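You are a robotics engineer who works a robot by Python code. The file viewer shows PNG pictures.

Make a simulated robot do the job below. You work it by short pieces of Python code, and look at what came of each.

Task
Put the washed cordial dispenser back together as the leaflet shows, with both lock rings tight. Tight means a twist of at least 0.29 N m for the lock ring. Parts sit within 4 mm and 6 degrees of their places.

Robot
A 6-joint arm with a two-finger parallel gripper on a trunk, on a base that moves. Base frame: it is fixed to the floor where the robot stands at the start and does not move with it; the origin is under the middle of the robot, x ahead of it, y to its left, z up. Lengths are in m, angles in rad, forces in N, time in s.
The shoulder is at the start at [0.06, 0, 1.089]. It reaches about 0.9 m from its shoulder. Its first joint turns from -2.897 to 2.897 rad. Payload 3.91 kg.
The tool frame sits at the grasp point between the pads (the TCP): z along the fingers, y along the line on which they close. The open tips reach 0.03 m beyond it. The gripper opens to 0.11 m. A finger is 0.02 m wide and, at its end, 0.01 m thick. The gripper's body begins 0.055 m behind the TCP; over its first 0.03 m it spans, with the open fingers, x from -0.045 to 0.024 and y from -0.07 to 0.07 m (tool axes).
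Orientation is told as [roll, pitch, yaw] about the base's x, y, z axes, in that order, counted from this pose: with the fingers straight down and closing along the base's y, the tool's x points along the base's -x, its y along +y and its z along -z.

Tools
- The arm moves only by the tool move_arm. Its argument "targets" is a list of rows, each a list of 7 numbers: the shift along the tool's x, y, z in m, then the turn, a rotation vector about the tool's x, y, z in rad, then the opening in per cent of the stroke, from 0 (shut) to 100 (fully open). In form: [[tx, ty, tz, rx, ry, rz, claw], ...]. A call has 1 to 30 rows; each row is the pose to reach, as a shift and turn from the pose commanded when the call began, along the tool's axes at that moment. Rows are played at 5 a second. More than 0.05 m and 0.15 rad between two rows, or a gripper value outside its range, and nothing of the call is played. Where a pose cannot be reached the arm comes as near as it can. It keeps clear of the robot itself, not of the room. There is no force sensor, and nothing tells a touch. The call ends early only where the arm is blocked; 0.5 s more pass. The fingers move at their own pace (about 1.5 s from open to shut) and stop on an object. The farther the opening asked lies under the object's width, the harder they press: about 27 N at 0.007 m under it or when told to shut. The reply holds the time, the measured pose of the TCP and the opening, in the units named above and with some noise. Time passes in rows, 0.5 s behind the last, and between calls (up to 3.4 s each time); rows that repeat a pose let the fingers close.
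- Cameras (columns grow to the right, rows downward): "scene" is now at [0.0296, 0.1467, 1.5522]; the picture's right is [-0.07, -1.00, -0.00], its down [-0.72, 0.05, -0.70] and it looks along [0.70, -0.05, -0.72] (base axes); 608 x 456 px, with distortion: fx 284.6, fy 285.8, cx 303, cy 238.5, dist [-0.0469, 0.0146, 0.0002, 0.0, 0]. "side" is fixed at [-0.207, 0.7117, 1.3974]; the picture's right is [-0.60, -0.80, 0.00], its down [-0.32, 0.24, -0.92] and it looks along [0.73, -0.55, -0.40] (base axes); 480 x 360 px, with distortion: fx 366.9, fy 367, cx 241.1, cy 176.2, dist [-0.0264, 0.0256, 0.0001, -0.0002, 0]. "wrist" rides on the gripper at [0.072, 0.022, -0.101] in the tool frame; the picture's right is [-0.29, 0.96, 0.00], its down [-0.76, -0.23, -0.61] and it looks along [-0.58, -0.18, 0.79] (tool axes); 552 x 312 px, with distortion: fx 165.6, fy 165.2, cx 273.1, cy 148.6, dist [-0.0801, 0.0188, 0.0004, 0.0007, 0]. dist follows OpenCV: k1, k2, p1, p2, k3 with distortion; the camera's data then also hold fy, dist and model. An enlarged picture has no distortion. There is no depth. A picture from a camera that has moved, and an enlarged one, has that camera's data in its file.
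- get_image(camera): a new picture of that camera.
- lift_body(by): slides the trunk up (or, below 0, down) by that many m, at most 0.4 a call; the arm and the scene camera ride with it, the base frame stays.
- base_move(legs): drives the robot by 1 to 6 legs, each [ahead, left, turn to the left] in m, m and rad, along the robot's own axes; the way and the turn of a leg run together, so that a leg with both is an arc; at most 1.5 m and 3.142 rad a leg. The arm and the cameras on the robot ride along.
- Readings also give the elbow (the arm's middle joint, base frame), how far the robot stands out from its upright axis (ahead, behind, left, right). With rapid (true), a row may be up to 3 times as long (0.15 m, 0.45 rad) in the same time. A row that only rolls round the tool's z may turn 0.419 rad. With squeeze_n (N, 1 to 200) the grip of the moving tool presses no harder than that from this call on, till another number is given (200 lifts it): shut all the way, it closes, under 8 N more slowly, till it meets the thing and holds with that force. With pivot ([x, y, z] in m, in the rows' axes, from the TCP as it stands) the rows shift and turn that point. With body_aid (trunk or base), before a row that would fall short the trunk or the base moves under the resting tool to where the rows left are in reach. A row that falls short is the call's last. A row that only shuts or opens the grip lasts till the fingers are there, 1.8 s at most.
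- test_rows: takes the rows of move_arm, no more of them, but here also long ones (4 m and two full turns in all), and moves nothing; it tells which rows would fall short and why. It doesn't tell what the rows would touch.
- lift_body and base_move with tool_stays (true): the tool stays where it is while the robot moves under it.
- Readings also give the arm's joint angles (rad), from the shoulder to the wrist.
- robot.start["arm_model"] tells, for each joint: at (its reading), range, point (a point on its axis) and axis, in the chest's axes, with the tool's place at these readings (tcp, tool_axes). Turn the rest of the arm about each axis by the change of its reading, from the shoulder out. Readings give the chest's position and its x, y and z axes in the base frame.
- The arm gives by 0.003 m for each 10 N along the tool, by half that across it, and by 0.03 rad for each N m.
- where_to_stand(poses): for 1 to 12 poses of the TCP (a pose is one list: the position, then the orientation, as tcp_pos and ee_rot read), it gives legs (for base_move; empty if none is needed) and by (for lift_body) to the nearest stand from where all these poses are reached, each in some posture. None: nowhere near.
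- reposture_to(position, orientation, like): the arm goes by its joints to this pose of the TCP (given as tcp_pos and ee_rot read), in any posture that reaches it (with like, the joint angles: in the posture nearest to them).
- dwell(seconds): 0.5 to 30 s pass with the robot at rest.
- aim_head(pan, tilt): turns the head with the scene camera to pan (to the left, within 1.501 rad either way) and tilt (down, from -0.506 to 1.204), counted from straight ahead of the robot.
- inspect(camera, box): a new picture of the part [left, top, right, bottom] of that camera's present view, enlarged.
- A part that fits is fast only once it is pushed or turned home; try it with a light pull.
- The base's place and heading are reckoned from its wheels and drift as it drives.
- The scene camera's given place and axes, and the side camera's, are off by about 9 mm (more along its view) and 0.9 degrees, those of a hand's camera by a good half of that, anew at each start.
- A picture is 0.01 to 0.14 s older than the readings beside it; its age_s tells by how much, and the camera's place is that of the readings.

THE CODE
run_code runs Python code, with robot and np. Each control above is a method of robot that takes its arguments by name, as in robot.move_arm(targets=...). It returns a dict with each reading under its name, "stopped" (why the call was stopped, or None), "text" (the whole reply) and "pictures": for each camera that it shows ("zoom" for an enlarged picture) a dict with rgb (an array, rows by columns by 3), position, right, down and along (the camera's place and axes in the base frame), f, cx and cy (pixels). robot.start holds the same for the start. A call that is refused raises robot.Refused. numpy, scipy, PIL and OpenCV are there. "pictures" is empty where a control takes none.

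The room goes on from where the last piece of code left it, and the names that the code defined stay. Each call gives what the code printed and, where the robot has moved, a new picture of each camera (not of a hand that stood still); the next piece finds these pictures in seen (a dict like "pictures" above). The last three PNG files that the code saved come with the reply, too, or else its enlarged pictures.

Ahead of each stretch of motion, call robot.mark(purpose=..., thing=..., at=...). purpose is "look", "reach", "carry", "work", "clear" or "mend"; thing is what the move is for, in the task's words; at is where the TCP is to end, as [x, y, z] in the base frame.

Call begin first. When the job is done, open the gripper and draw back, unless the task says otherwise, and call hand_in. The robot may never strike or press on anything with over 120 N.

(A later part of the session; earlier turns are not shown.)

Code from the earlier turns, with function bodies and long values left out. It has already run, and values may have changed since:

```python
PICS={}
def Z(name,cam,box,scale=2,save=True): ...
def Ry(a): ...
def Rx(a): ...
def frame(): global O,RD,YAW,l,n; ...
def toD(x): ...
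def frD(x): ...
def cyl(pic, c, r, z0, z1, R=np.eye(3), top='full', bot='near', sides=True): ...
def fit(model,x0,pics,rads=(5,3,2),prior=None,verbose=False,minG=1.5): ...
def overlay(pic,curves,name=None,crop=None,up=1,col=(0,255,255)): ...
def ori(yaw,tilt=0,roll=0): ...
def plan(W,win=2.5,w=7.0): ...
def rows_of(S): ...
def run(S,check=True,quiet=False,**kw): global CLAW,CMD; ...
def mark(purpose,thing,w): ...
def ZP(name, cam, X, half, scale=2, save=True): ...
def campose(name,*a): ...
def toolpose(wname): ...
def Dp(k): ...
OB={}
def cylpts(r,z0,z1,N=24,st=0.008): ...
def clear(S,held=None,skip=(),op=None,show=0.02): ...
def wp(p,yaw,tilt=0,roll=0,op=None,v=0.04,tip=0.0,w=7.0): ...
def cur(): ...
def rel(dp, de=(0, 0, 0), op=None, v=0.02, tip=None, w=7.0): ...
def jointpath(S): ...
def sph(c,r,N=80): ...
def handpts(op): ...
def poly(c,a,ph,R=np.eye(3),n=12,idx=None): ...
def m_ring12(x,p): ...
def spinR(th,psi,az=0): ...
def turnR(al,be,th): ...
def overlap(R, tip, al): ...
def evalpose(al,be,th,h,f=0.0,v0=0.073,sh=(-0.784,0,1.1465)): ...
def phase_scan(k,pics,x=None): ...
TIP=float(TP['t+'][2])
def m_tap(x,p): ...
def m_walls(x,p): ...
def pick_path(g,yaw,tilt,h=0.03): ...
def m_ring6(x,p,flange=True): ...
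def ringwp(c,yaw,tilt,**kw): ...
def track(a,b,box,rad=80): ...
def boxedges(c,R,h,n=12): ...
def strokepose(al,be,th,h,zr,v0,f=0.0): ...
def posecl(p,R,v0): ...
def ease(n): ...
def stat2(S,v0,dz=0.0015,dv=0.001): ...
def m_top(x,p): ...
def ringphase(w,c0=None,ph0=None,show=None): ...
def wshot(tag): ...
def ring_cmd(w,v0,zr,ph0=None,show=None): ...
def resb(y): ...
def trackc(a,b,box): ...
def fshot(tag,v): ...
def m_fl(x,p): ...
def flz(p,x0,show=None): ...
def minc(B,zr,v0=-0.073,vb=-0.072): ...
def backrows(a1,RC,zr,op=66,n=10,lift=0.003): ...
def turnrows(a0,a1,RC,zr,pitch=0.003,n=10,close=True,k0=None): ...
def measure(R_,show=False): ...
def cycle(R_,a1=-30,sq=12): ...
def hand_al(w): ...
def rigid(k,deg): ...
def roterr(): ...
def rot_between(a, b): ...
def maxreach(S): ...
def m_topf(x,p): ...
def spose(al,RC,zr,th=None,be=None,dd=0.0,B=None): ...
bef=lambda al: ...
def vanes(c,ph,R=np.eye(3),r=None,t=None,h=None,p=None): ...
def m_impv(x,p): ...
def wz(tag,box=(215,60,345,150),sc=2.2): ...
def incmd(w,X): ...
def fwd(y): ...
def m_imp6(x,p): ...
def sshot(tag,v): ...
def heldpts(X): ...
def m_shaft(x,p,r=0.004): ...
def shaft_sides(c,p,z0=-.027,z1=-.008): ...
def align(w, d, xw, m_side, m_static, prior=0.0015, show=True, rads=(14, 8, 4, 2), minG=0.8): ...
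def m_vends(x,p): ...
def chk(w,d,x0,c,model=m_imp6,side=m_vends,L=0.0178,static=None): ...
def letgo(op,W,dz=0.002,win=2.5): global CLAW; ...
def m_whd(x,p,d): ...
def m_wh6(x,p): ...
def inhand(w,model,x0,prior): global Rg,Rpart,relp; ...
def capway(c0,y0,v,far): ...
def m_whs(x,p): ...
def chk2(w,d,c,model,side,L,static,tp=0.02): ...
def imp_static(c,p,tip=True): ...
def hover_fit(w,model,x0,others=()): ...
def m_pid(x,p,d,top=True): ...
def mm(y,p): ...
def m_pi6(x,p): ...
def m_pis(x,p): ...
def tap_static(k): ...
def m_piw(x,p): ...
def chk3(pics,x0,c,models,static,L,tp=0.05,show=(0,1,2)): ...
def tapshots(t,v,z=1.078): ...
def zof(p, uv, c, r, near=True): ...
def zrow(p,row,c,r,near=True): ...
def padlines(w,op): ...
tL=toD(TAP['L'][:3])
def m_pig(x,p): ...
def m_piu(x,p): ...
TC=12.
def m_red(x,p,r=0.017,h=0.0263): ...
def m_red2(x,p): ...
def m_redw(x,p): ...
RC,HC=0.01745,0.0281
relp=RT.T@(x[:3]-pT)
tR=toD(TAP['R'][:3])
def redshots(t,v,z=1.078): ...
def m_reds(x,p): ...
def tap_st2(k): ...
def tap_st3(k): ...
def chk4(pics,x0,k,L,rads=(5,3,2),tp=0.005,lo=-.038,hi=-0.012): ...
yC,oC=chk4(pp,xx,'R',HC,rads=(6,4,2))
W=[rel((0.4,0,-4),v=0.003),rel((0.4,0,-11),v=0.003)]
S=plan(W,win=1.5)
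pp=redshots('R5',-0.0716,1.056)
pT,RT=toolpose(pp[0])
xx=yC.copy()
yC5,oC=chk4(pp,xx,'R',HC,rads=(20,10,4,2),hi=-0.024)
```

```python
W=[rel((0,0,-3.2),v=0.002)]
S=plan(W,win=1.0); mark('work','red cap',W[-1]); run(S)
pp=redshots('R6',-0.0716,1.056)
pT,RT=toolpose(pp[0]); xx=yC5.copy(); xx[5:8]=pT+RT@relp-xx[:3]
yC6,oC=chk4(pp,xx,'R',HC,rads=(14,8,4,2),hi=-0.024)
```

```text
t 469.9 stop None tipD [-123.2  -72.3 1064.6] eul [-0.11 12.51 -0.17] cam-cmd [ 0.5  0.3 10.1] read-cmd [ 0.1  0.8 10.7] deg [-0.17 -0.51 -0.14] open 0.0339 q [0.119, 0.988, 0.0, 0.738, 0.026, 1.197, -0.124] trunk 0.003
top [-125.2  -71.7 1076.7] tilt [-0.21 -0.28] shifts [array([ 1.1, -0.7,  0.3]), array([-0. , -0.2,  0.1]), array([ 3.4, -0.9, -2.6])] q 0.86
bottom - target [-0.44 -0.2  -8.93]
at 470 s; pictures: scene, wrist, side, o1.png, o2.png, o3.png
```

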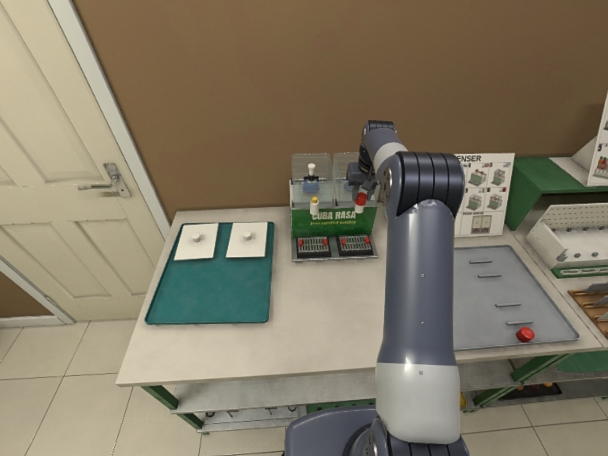

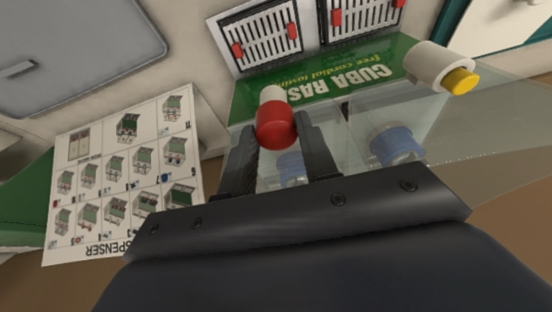

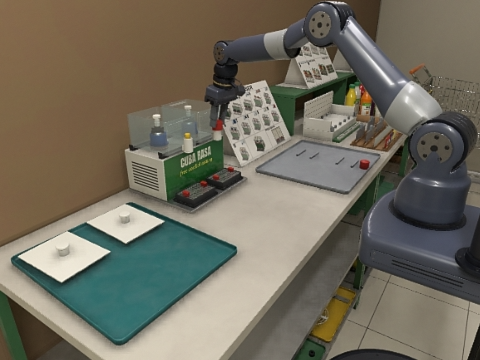

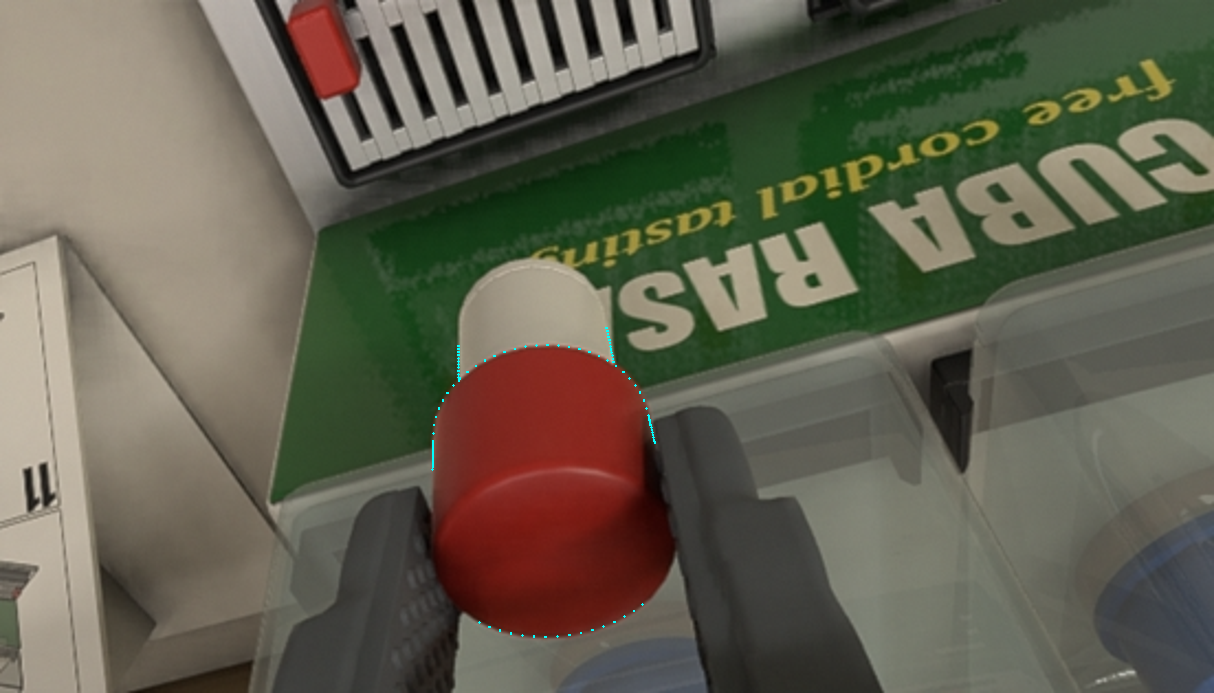

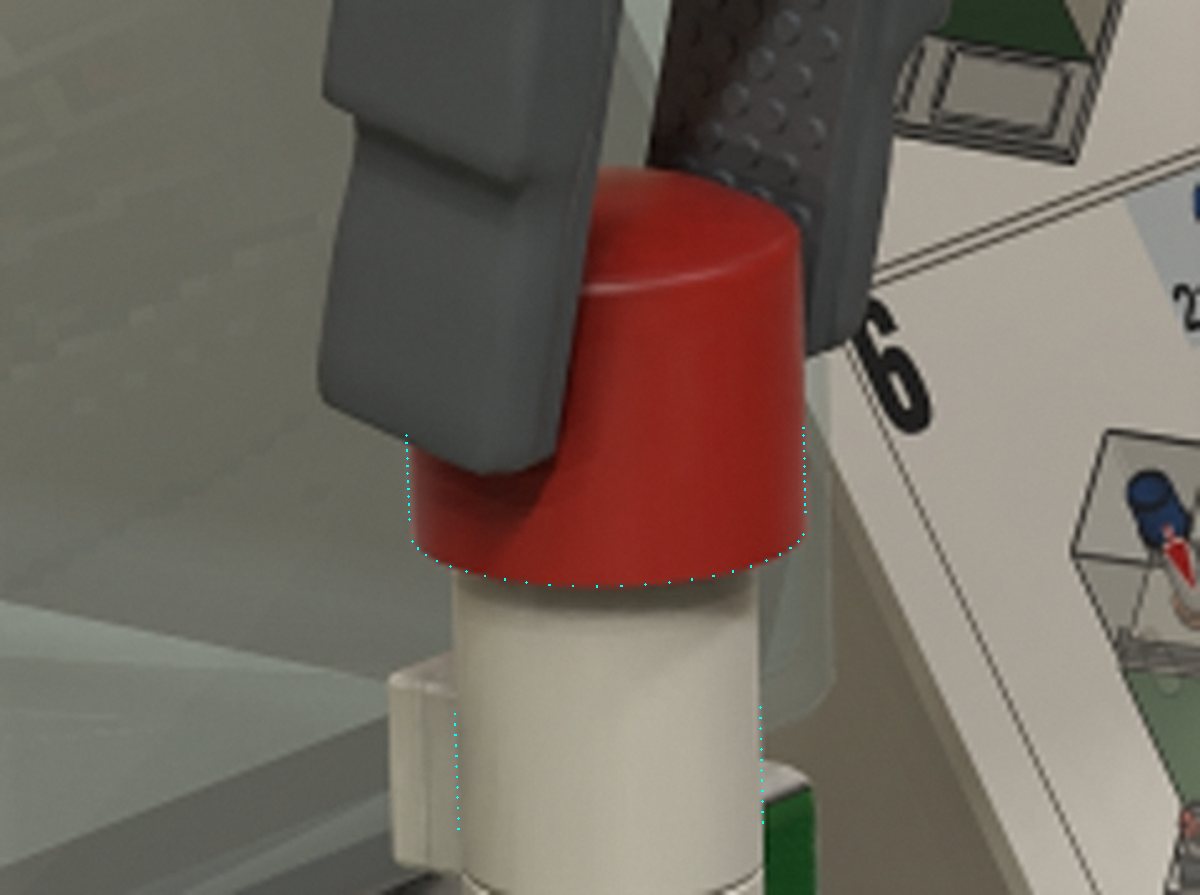

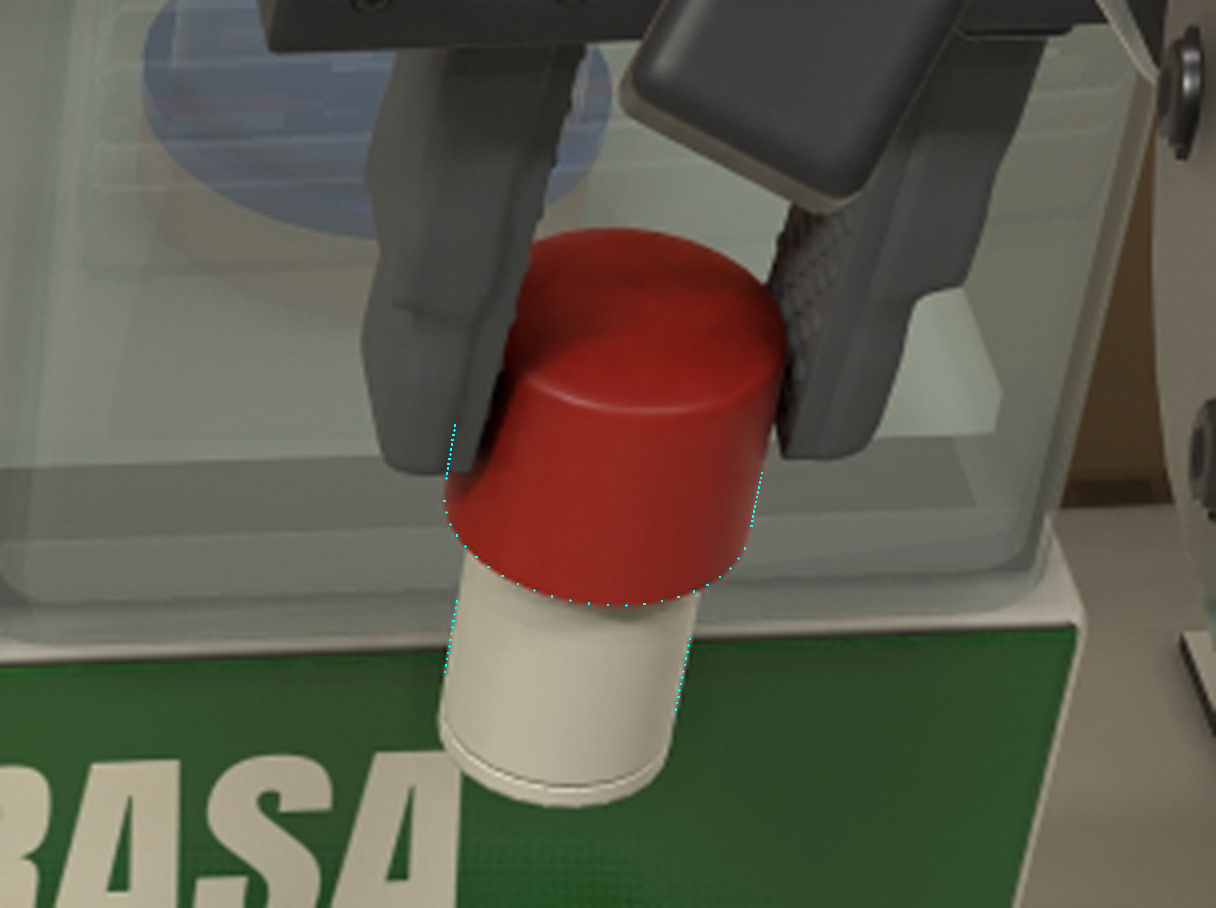

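```python
capRz=1.0767
OB['redR']=(lambda c:(lambda X:np.maximum(np.linalg.norm(X[:,:2]-c[:2],axis=1)-0.0175,np.maximum(X[:,2]-1.0775,1.048-X[:,2]))))(tR)
cB=Dp('reB')+[0,0,0.001]; yB=-20.
W=[rel((-2,0,32),op=48,v=0.014), wp([-0.185,-0.115,1.095],-3,TC,v=0.035,tip=TIP), wp([-0.36,-0.33,1.01],-13,TC,v=0.044,tip=TIP), wp(cB+[0.008,0.01,0.05],yB,TC,v=0.04,tip=TIP), wp(cB+[0,0,0.012]+fwd(yB)*-0.0015,yB,TC,v=0.018,tip=TIP)]
S=letgo(48,W,dz=0.008); clear(S,show=0.03); print(maxreach(S)); print(robot.test_rows(targets=rows_of(S))['text'])
for k,cl in S: print(np.round((k[:3]+ori(*k[3:])[:,2]*TIP)*1e3),np.round(k[3:]),round(cl*1.1))
```

```text
rows 23 near: {'fing-trayrim': (np.float64(24.7), 22), 'fing-reB': (np.float64(13.8), 22), 'fing-setR': (np.float64(9.7), 0), 'fing-pisR': (np.float64(14.0), 4), 'fing-redR': (np.float64(3.3), 4)}
0.6325
every row is in reach
[-124.  -72. 1062.] [ 0. 12. -0.] 48
[-124.  -72. 1062.] [ 0. 12. -0.] 48
[-124.  -72. 1063.] [ 0. 12. -0.] 48
[-125.  -72. 1066.] [ 0. 12. -0.] 48
[-129.  -75. 1078.] [-0. 12. -0.] 48
[-143.  -85. 1087.] [-1. 12. -0.] 48
[-168. -104. 1090.] [-2. 12. -0.] 48
[-196. -130. 1086.] [-4. 12. -0.] 48
[-223. -161. 1076.] [-5. 12.  0.] 48
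[-250. -194. 1063.] [-7. 12.  0.] 48
[-276. -227. 1050.] [-8. 12.  0.] 48
[-303. -260. 1037.] [-10.  12.   0.] 48
[-330. -293. 1024.] [-11.  12.   0.] 48
[-356. -325. 1011.] [-13.  12.   0.] 48
[-382. -354.  997.] [-14.  12.   0.] 48
[-408. -382.  983.] [-15.  12.   0.] 48
[-433. -410.  969.] [-17.  12.   0.] 48
[-459. -438.  955.] [-18.  12.   0.] 48
[-482. -463.  941.] [-19.  12.   0.] 48
[-497. -480.  925.] [-20.  12.   0.] 48
[-504. -487.  909.] [-20.  12.   0.] 48
[-507. -490.  899.] [-20.  12.   0.] 48
[-508. -490.  896.] [-20.  12.   0.] 48
at 470 s; pictures: scene, wrist, side
```

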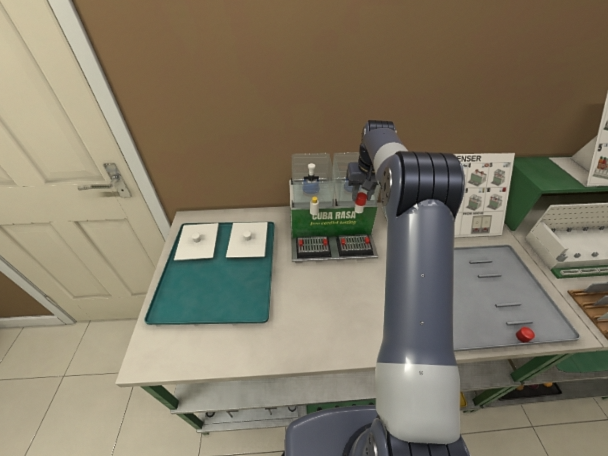

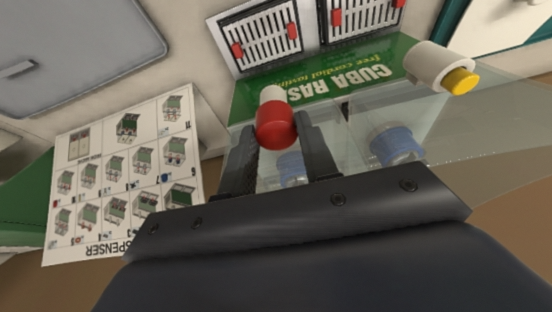

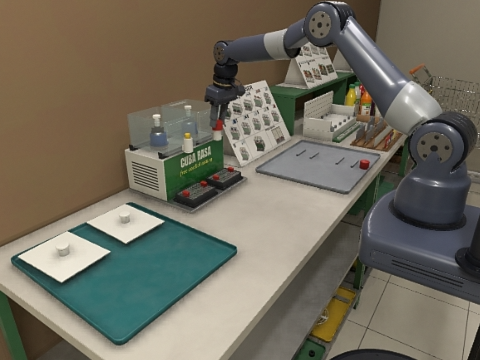

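```python
W=[rel((-10,0,36),op=48,v=0.016), wp([-0.19,-0.110,1.095],-3,TC,v=0.035,tip=TIP)]+W[2:]
S=letgo(48,W,dz=0.008); clear(S,show=0.03); jointpath(S)
mark('reach','red cap',W[-1]); run(S)
wshot('wr3'); ZP('dr3','side',Dp('reB')+[0,0,-0.005],14,2.5,save=False)
def m_red3(x,p):
    cam=PICS[p]['cam']; s=x[3:6] if cam=='wrist' else np.zeros(3)
    return [cv+s for cv in cyl(p,x[:3],RC,-HC,-0.0012,np.eye(3),top='far',bot='near' if cam=='wrist' else None)]
y=fit(m_red3,np.r_[frD(cB),0,0,0],['wr3','dr3'],rads=(20,10,4,2),prior=[.003,.003,.001,.0015,.0015,.0015])
print(np.round(toD(y[:3])*1e3,1),np.round(y[3:]@RD*1e3,2),fit.q)
overlay('wr3',m_red3(y,'wr3'),'o1'); overlay('dr3',m_red3(y,'dr3'),'o2')
pT,RT=toolpose('wr3'); print('rel',np.round(RT.T@(y[:3]+y[3:6]-pT)*1e3,1), np.round(incmd('wr3',y[:3]+y[3:6])*1e3,1))
ZP('dR7','side',[-0.125,0.0,1.06],40,2)
```

```text
rows 23 near: {'fing-trayrim': (np.float64(24.7), 22), 'fing-reB': (np.float64(13.8), 22), 'fing-setR': (np.float64(9.7), 0), 'fing-pisR': (np.float64(14.6), 4), 'fing-redR': (np.float64(4.0), 4)}
joint min [ 0.12  0.71  0.    0.72  0.03  0.72 -0.92] max [ 1.12  1.02  0.    1.38  0.22  1.22 -0.12] step [0.08 0.07 0.   0.11 0.02 0.06 0.07] err 0.0
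t 475.6 stop None tipD [-508.3 -489.4  896.1] eul [-19.92  12.31  -0.12] cam-cmd [-0.9  1.2  0.5] read-cmd [-1.1  2.5  0.2] deg [-0.21 -0.25  0.06] open 0.0478 q [1.117, 1.007, 0.0, 1.283, 0.229, 0.707, -0.934] trunk 0.003
[-506.1 -492.2  883.6] [ 0.49  1.93 -0.39] 0.8135593220338984
rel [ 0.   0.2 39.8] [-505.  -491.3  882.7]
at 476 s; pictures: scene, wrist, side, o1.png, o2.png, dR7.png
```

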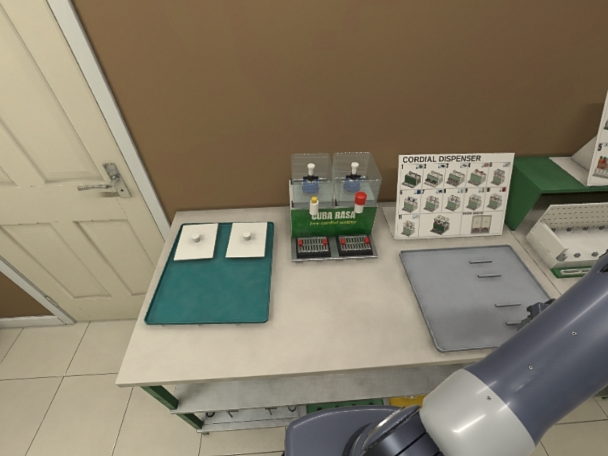

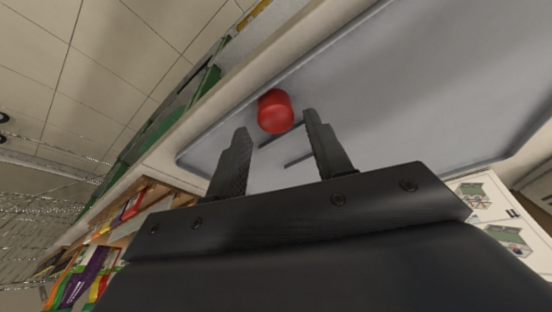

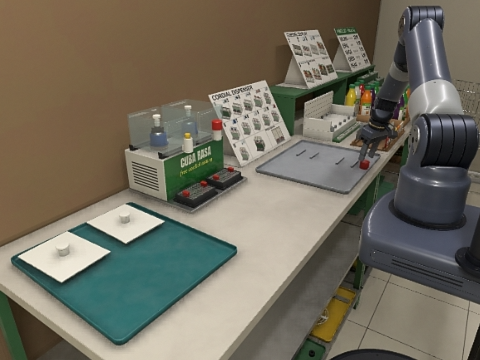

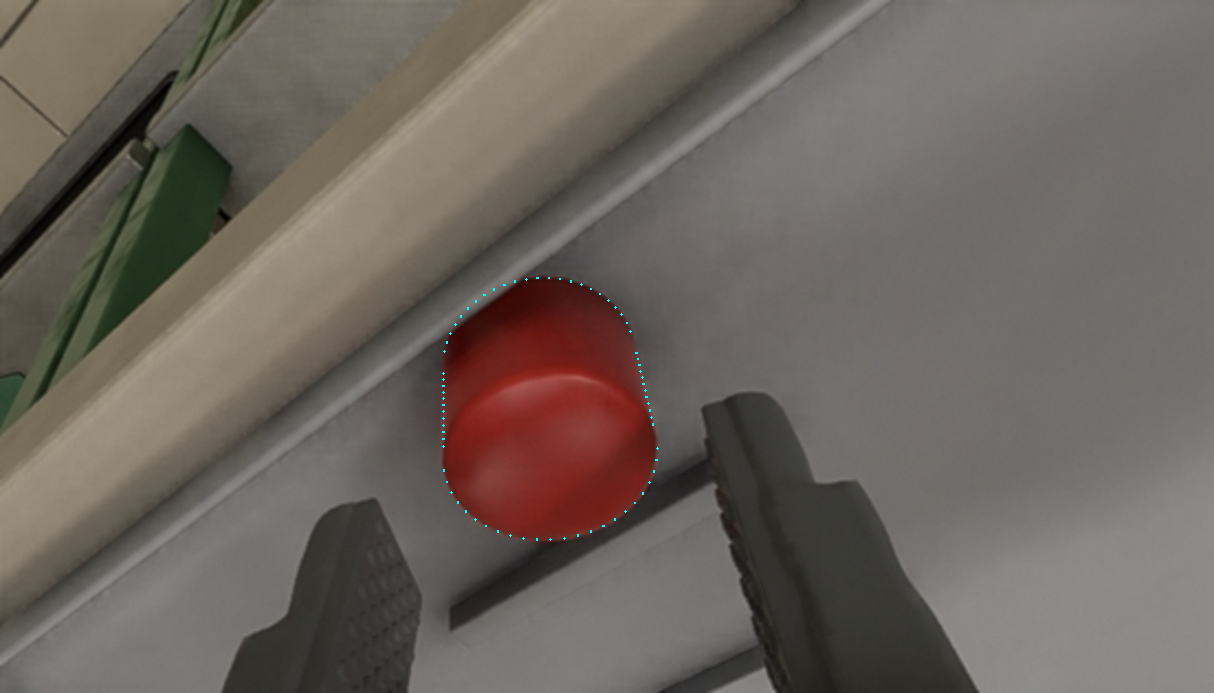

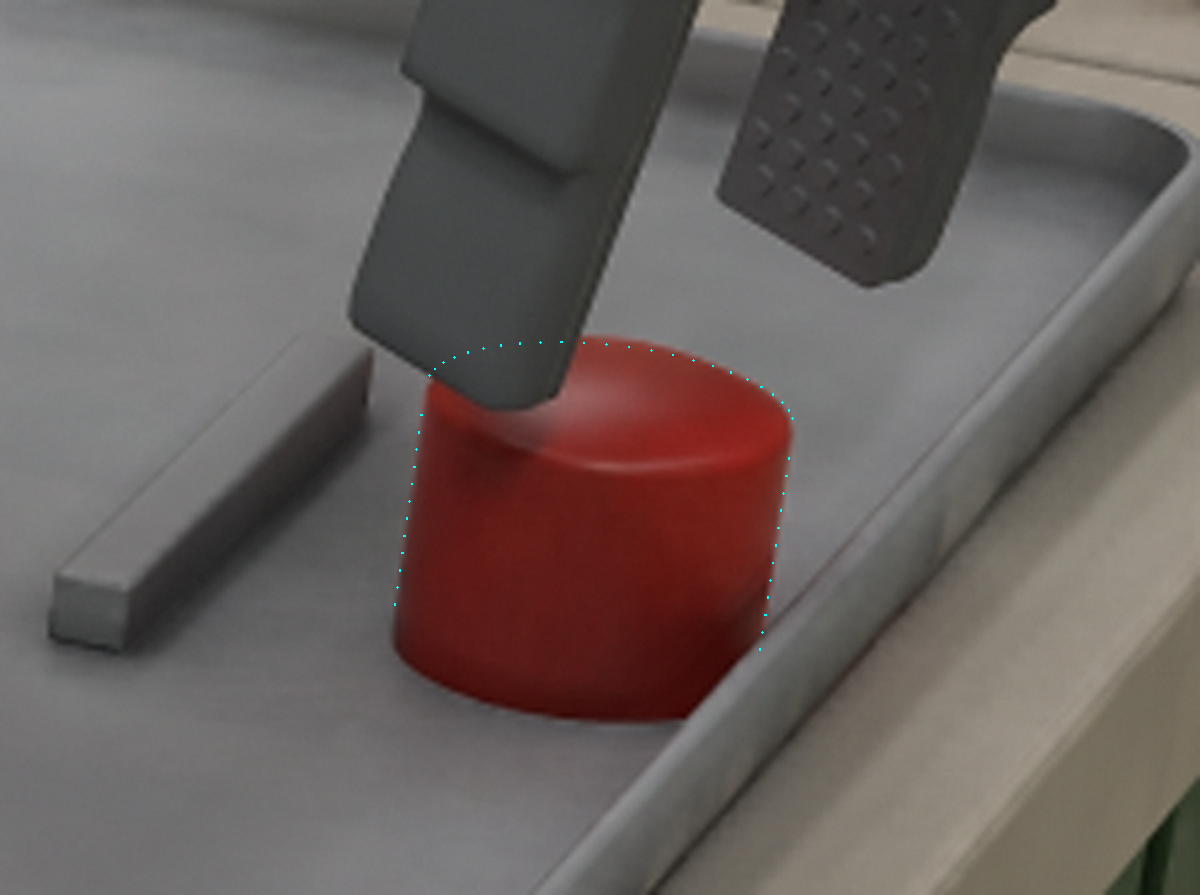

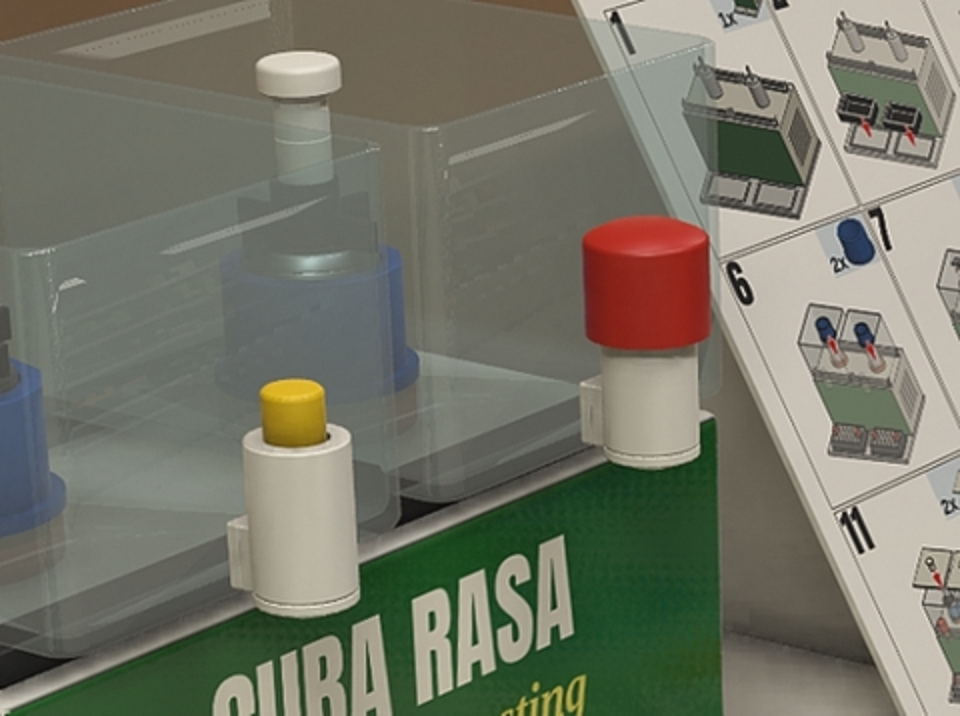

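```python
yRedB=y.copy()
Z('lf12','scene',[424,212,458,237],2); Z('lf10','scene',[484,188,514,210.5],2); Z('lf13','scene',[462,210,498,237],2)
```

```text
at 476 s; pictures: lf12.png, lf10.png, lf13.png
```

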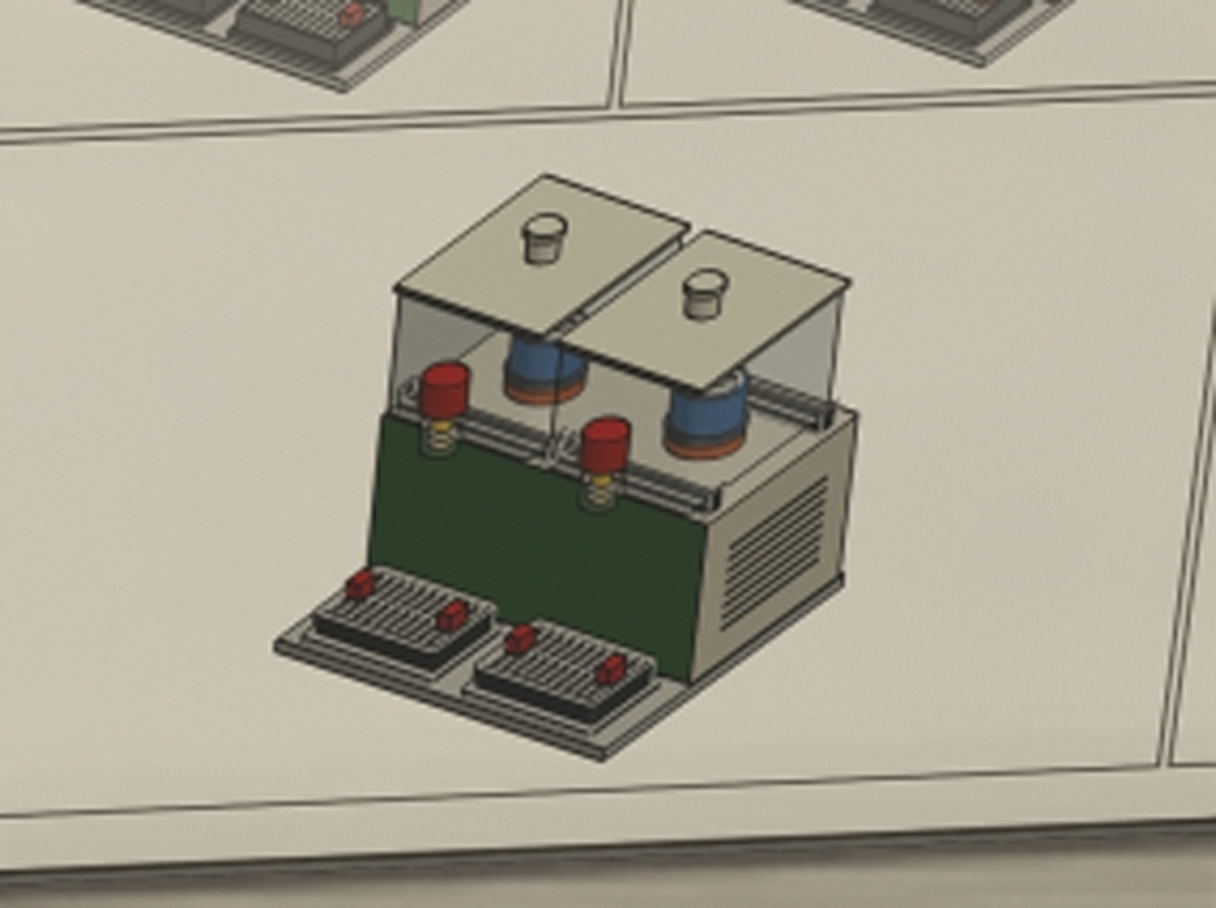

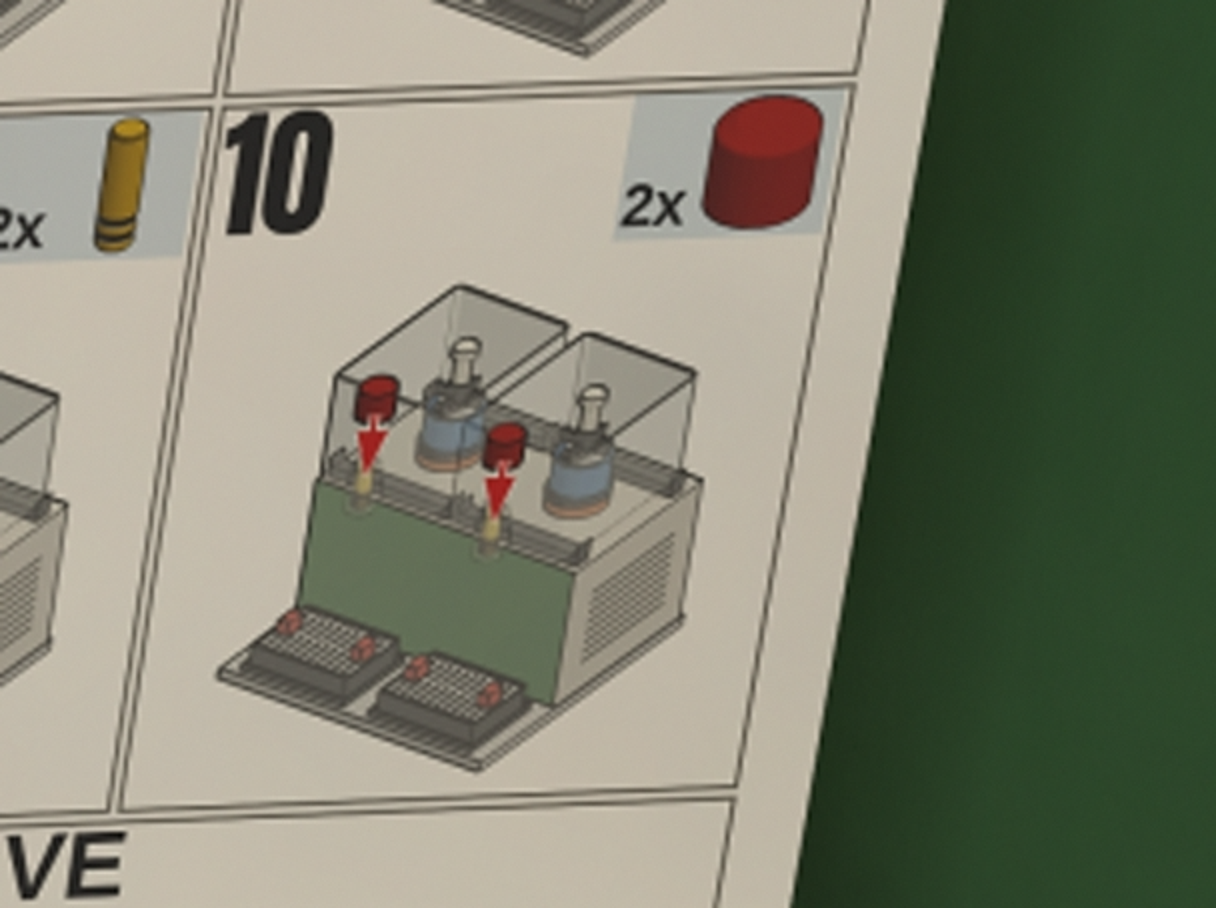

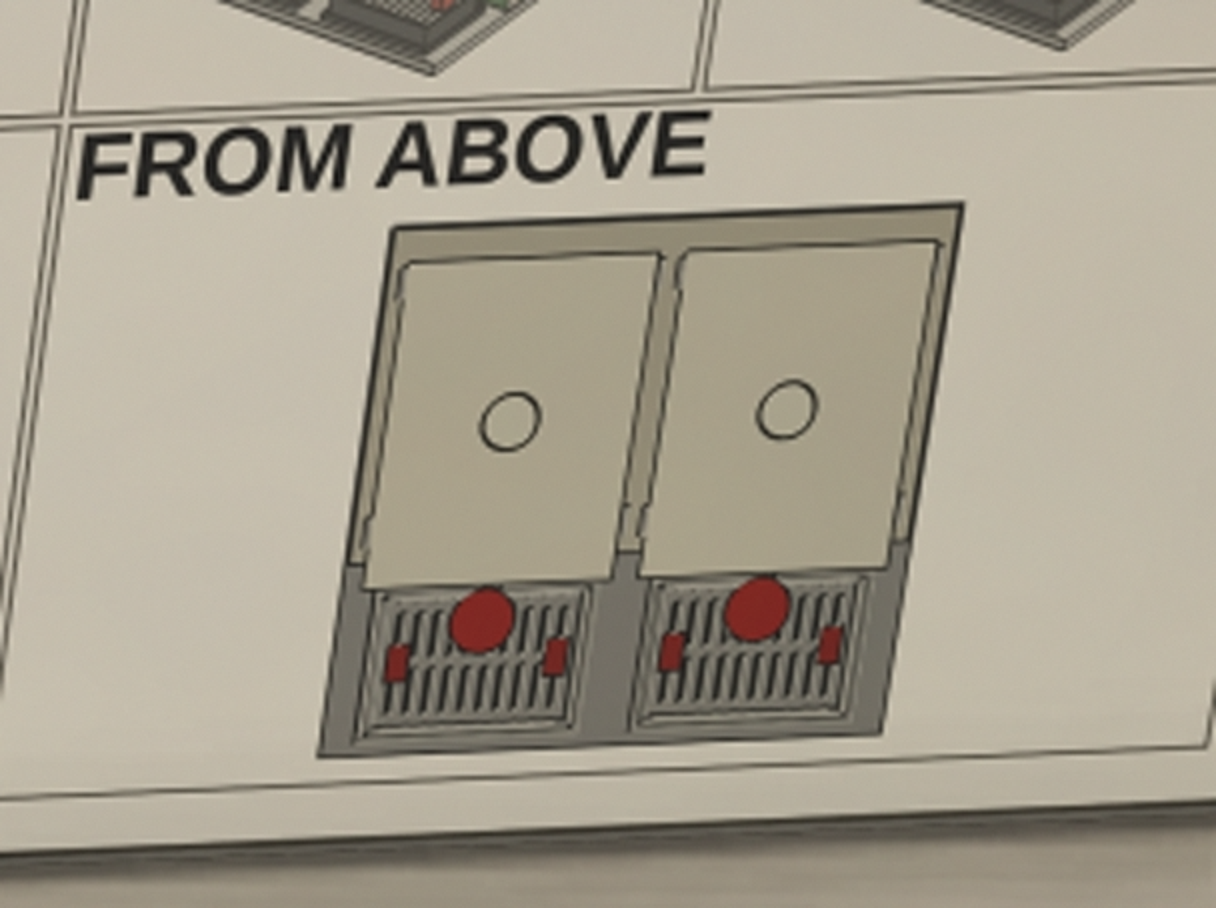

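```python
W=[rel((2.2,-0.7,-12),op=43,v=0.012),rel((4.0,-1.3,-23.8),v=0.008)]
S=plan(W); clear(S,skip=('reB',),op=0.044); mark('reach','red cap',W[-1]); run(S+[(S[-1][0],0.)],squeeze_n=27)
wshot('wr4'); ZP('dr4','side',Dp('reB')+[0,0,-0.005],14,2.5)
def m_redw2(x,p):
    R=Rx(x[3])@Ry(x[4]); o=campose(p)[0]; a=np.arctan2(*(o-x[:3])[1::-1])
    return m_redw(x,p)
pT,RT=toolpose('wr4'); x=fit(m_redw,np.r_[pT+RT@np.array([-0.001,0,0.0154]),0,0],['wr4'],rads=(8,4,2),prior=[.001,.001,.0006,.003,.003]); relp=RT.T@(x[:3]-pT); Rg=RD.T@RT; Rpart=RT.T@Rx(x[-2])@Ry(x[-1])
print(np.round(toD(x[:3])*1e3,1),np.degrees(RD.T@[x[3],x[4],0]),fit.q,np.round(relp*1e3,2)); overlay('wr4',m_redw(x,'wr4'),'o1')
```

```text
rows 5 near: {'fing-table': (np.float64(12.9), 4), 'fing-trayrim': (np.float64(1.8), 4)}
t 477.8 stop None tipD [-504.6 -490.8  871.8] eul [-20.4   12.2   -0.09] cam-cmd [-1.1  1.1  0. ] read-cmd [-1.1  1.4  0.7] deg [-0.16 -0.15 -0.42] open 0.0338 q [1.112, 1.059, 0.0, 1.262, 0.234, 0.677, -0.929] trunk 0.003
[-507.  -489.8  883.4] [-0.0029 -0.0046  0.    ] 0.8133333333333334 [ 0.1   0.03 14.78]
at 478 s; pictures: scene, wrist, side, dr4.png, o1.png
```

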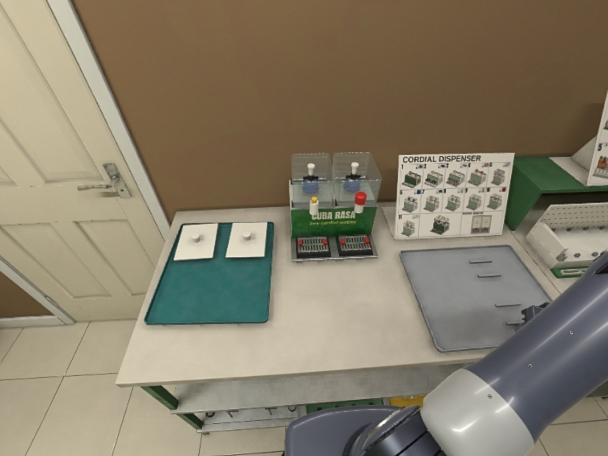

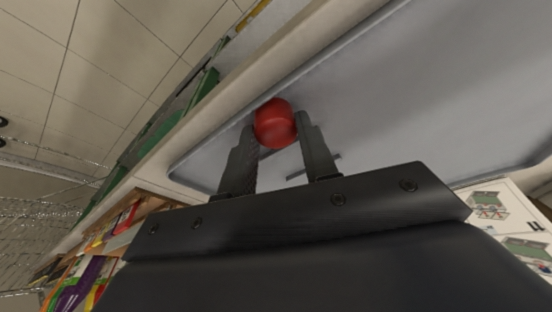

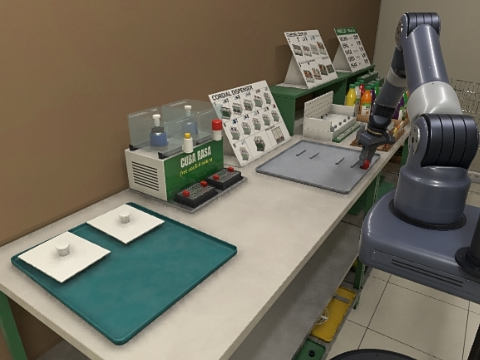

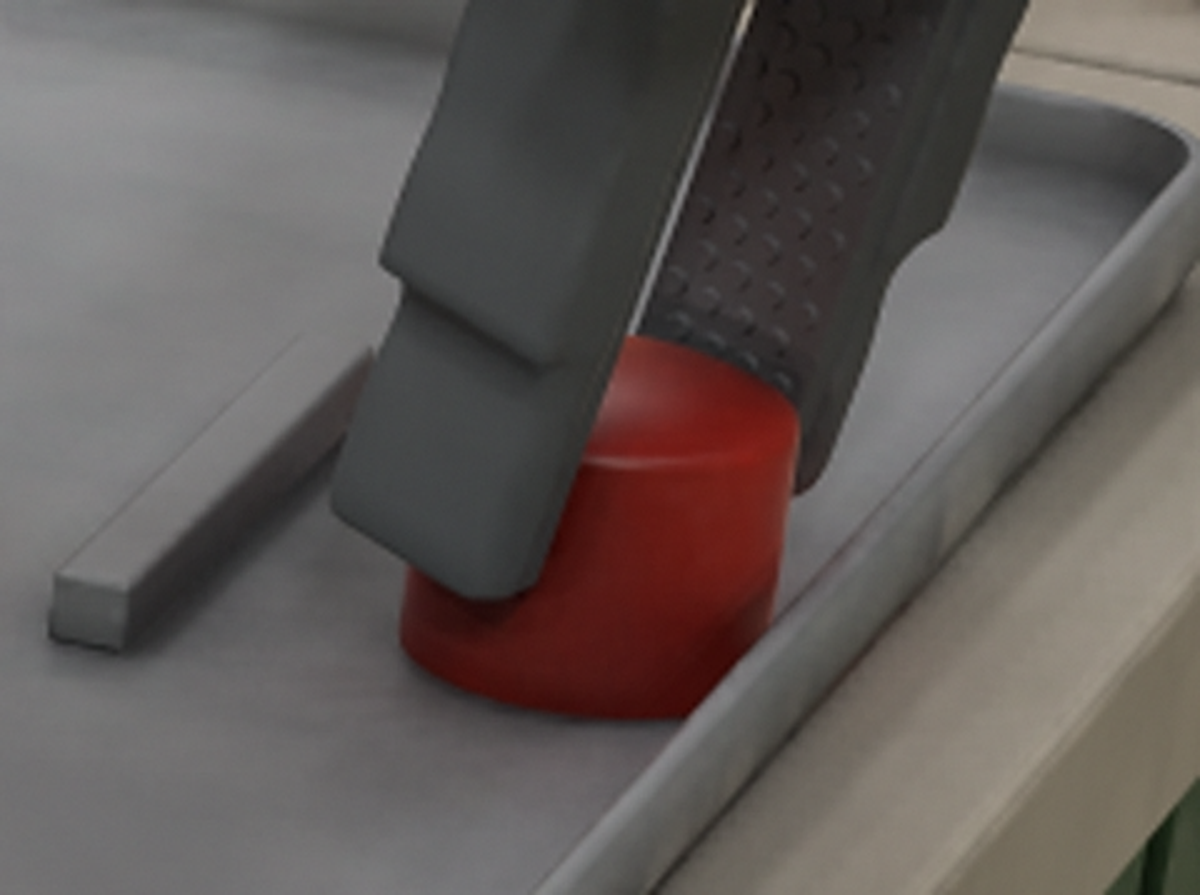

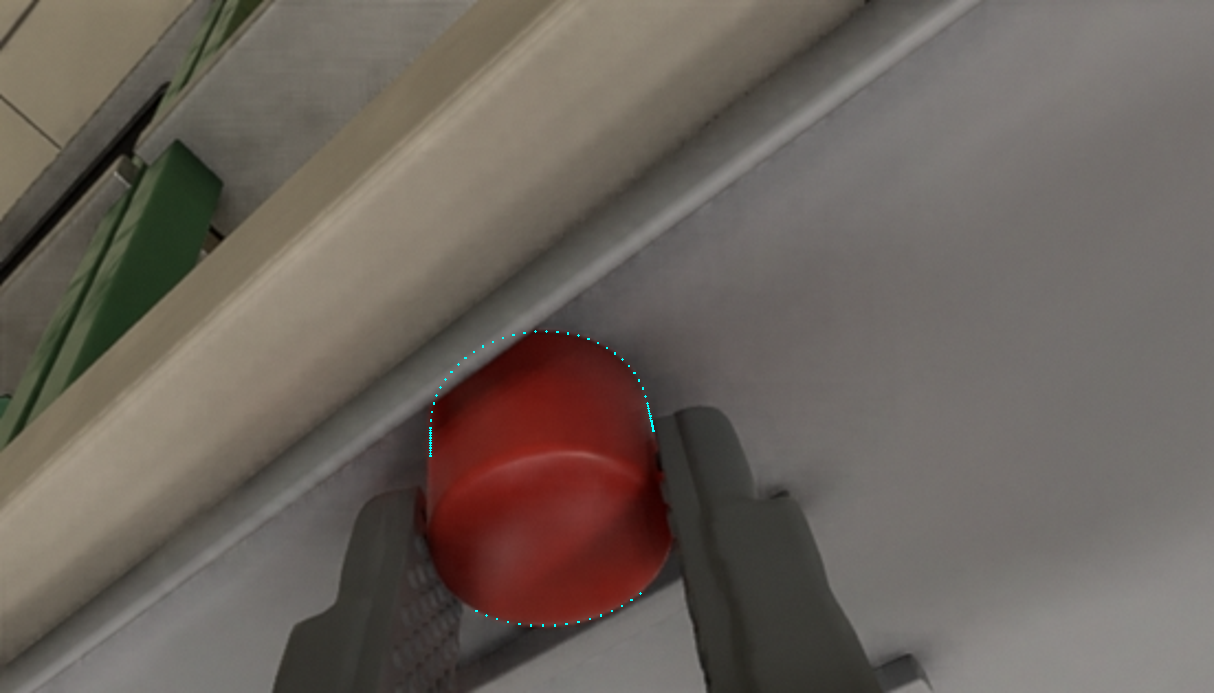

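```python
OB.pop('reB',None); Hp=heldpts(cylpts(RC,-HC,0))
p,e=cur(); c0=p+ori(*e)@relp
W=[ringwp(c0+[0.004,0.002,0.04],yB,TC,v=0.025), ringwp(np.array([-0.36,-0.27,1.03]),-13,TC,v=0.044), ringwp(tL+[-0.065,-0.070,0.064],-3,TC,v=0.044), ringwp(tL+[-0.008,-0.005,0.060],0,TC,v=0.028), ringwp(tL+[-0.0015,-0.0005,0.051],0,TC,v=0.008), ringwp(tL+[-0.0008,-0.0005,0.0325],0,TC,v=0.006)]
S=plan(W); d=clear(S,held=Hp,op=0.035,show=0.03); print(maxreach(S)); jointpath(S)
mark('carry','red cap',W[-1]); run(S)
pp=redshots('M1',0.0728,1.068)
pT,RT=toolpose(pp[0]); Q=RT@Rpart; ax=Q[:,2]; xx=np.r_[pT+RT@relp,-ax[1],ax[0],np.zeros(9)]
yM,oM=chk4(pp,xx,'L',HC,rads=(12,8,4,2))
```

```text
rows 26 near: {'fing-table': (np.float64(15.5), 0), 'fing-trayrim': (np.float64(3.8), 0), 'fing-setL': (np.float64(9.1), 25), 'fing-pisL': (np.float64(9.0), 25), 'held-table': (np.float64(1.0), 0), 'held-trayrim': (np.float64(2.9), 0), 'held-setL': (np.float64(4.1), 25), 'held-pisL': (np.float64(7.1), 21)}
0.6393
joint min [-0.12  0.62  0.    0.68 -0.03  0.68 -0.93] max [1.11 1.06 0.   1.51 0.23 1.29 0.12] step [0.09 0.06 0.   0.1  0.02 0.06 0.08] err 0.0
t 484.0 stop None tipD [-121.9   72.4 1077.7] eul [-0.07 12.22 -0.35] cam-cmd [ 1.4  0.3 -0.2] read-cmd [ 1.  -1.4  0.9] deg [-0.34 -0.22 -0.15] open 0.0338 q [-0.119, 0.981, 0.0, 0.707, -0.031, 1.243, 0.126] trunk 0.003
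top [-126.    72.8 1089.5] tilt [-0.31 -0.1 ] shifts [array([ 1.6, -0.5, -0.8]), array([-0. , -0.1,  0.1]), array([ 3.9, -0.3, -2.7])] q 0.95
bottom - target [-0.8  -0.07  3.92]
at 484 s; pictures: scene, wrist, side, o1.png, o2.png, o3.png
```

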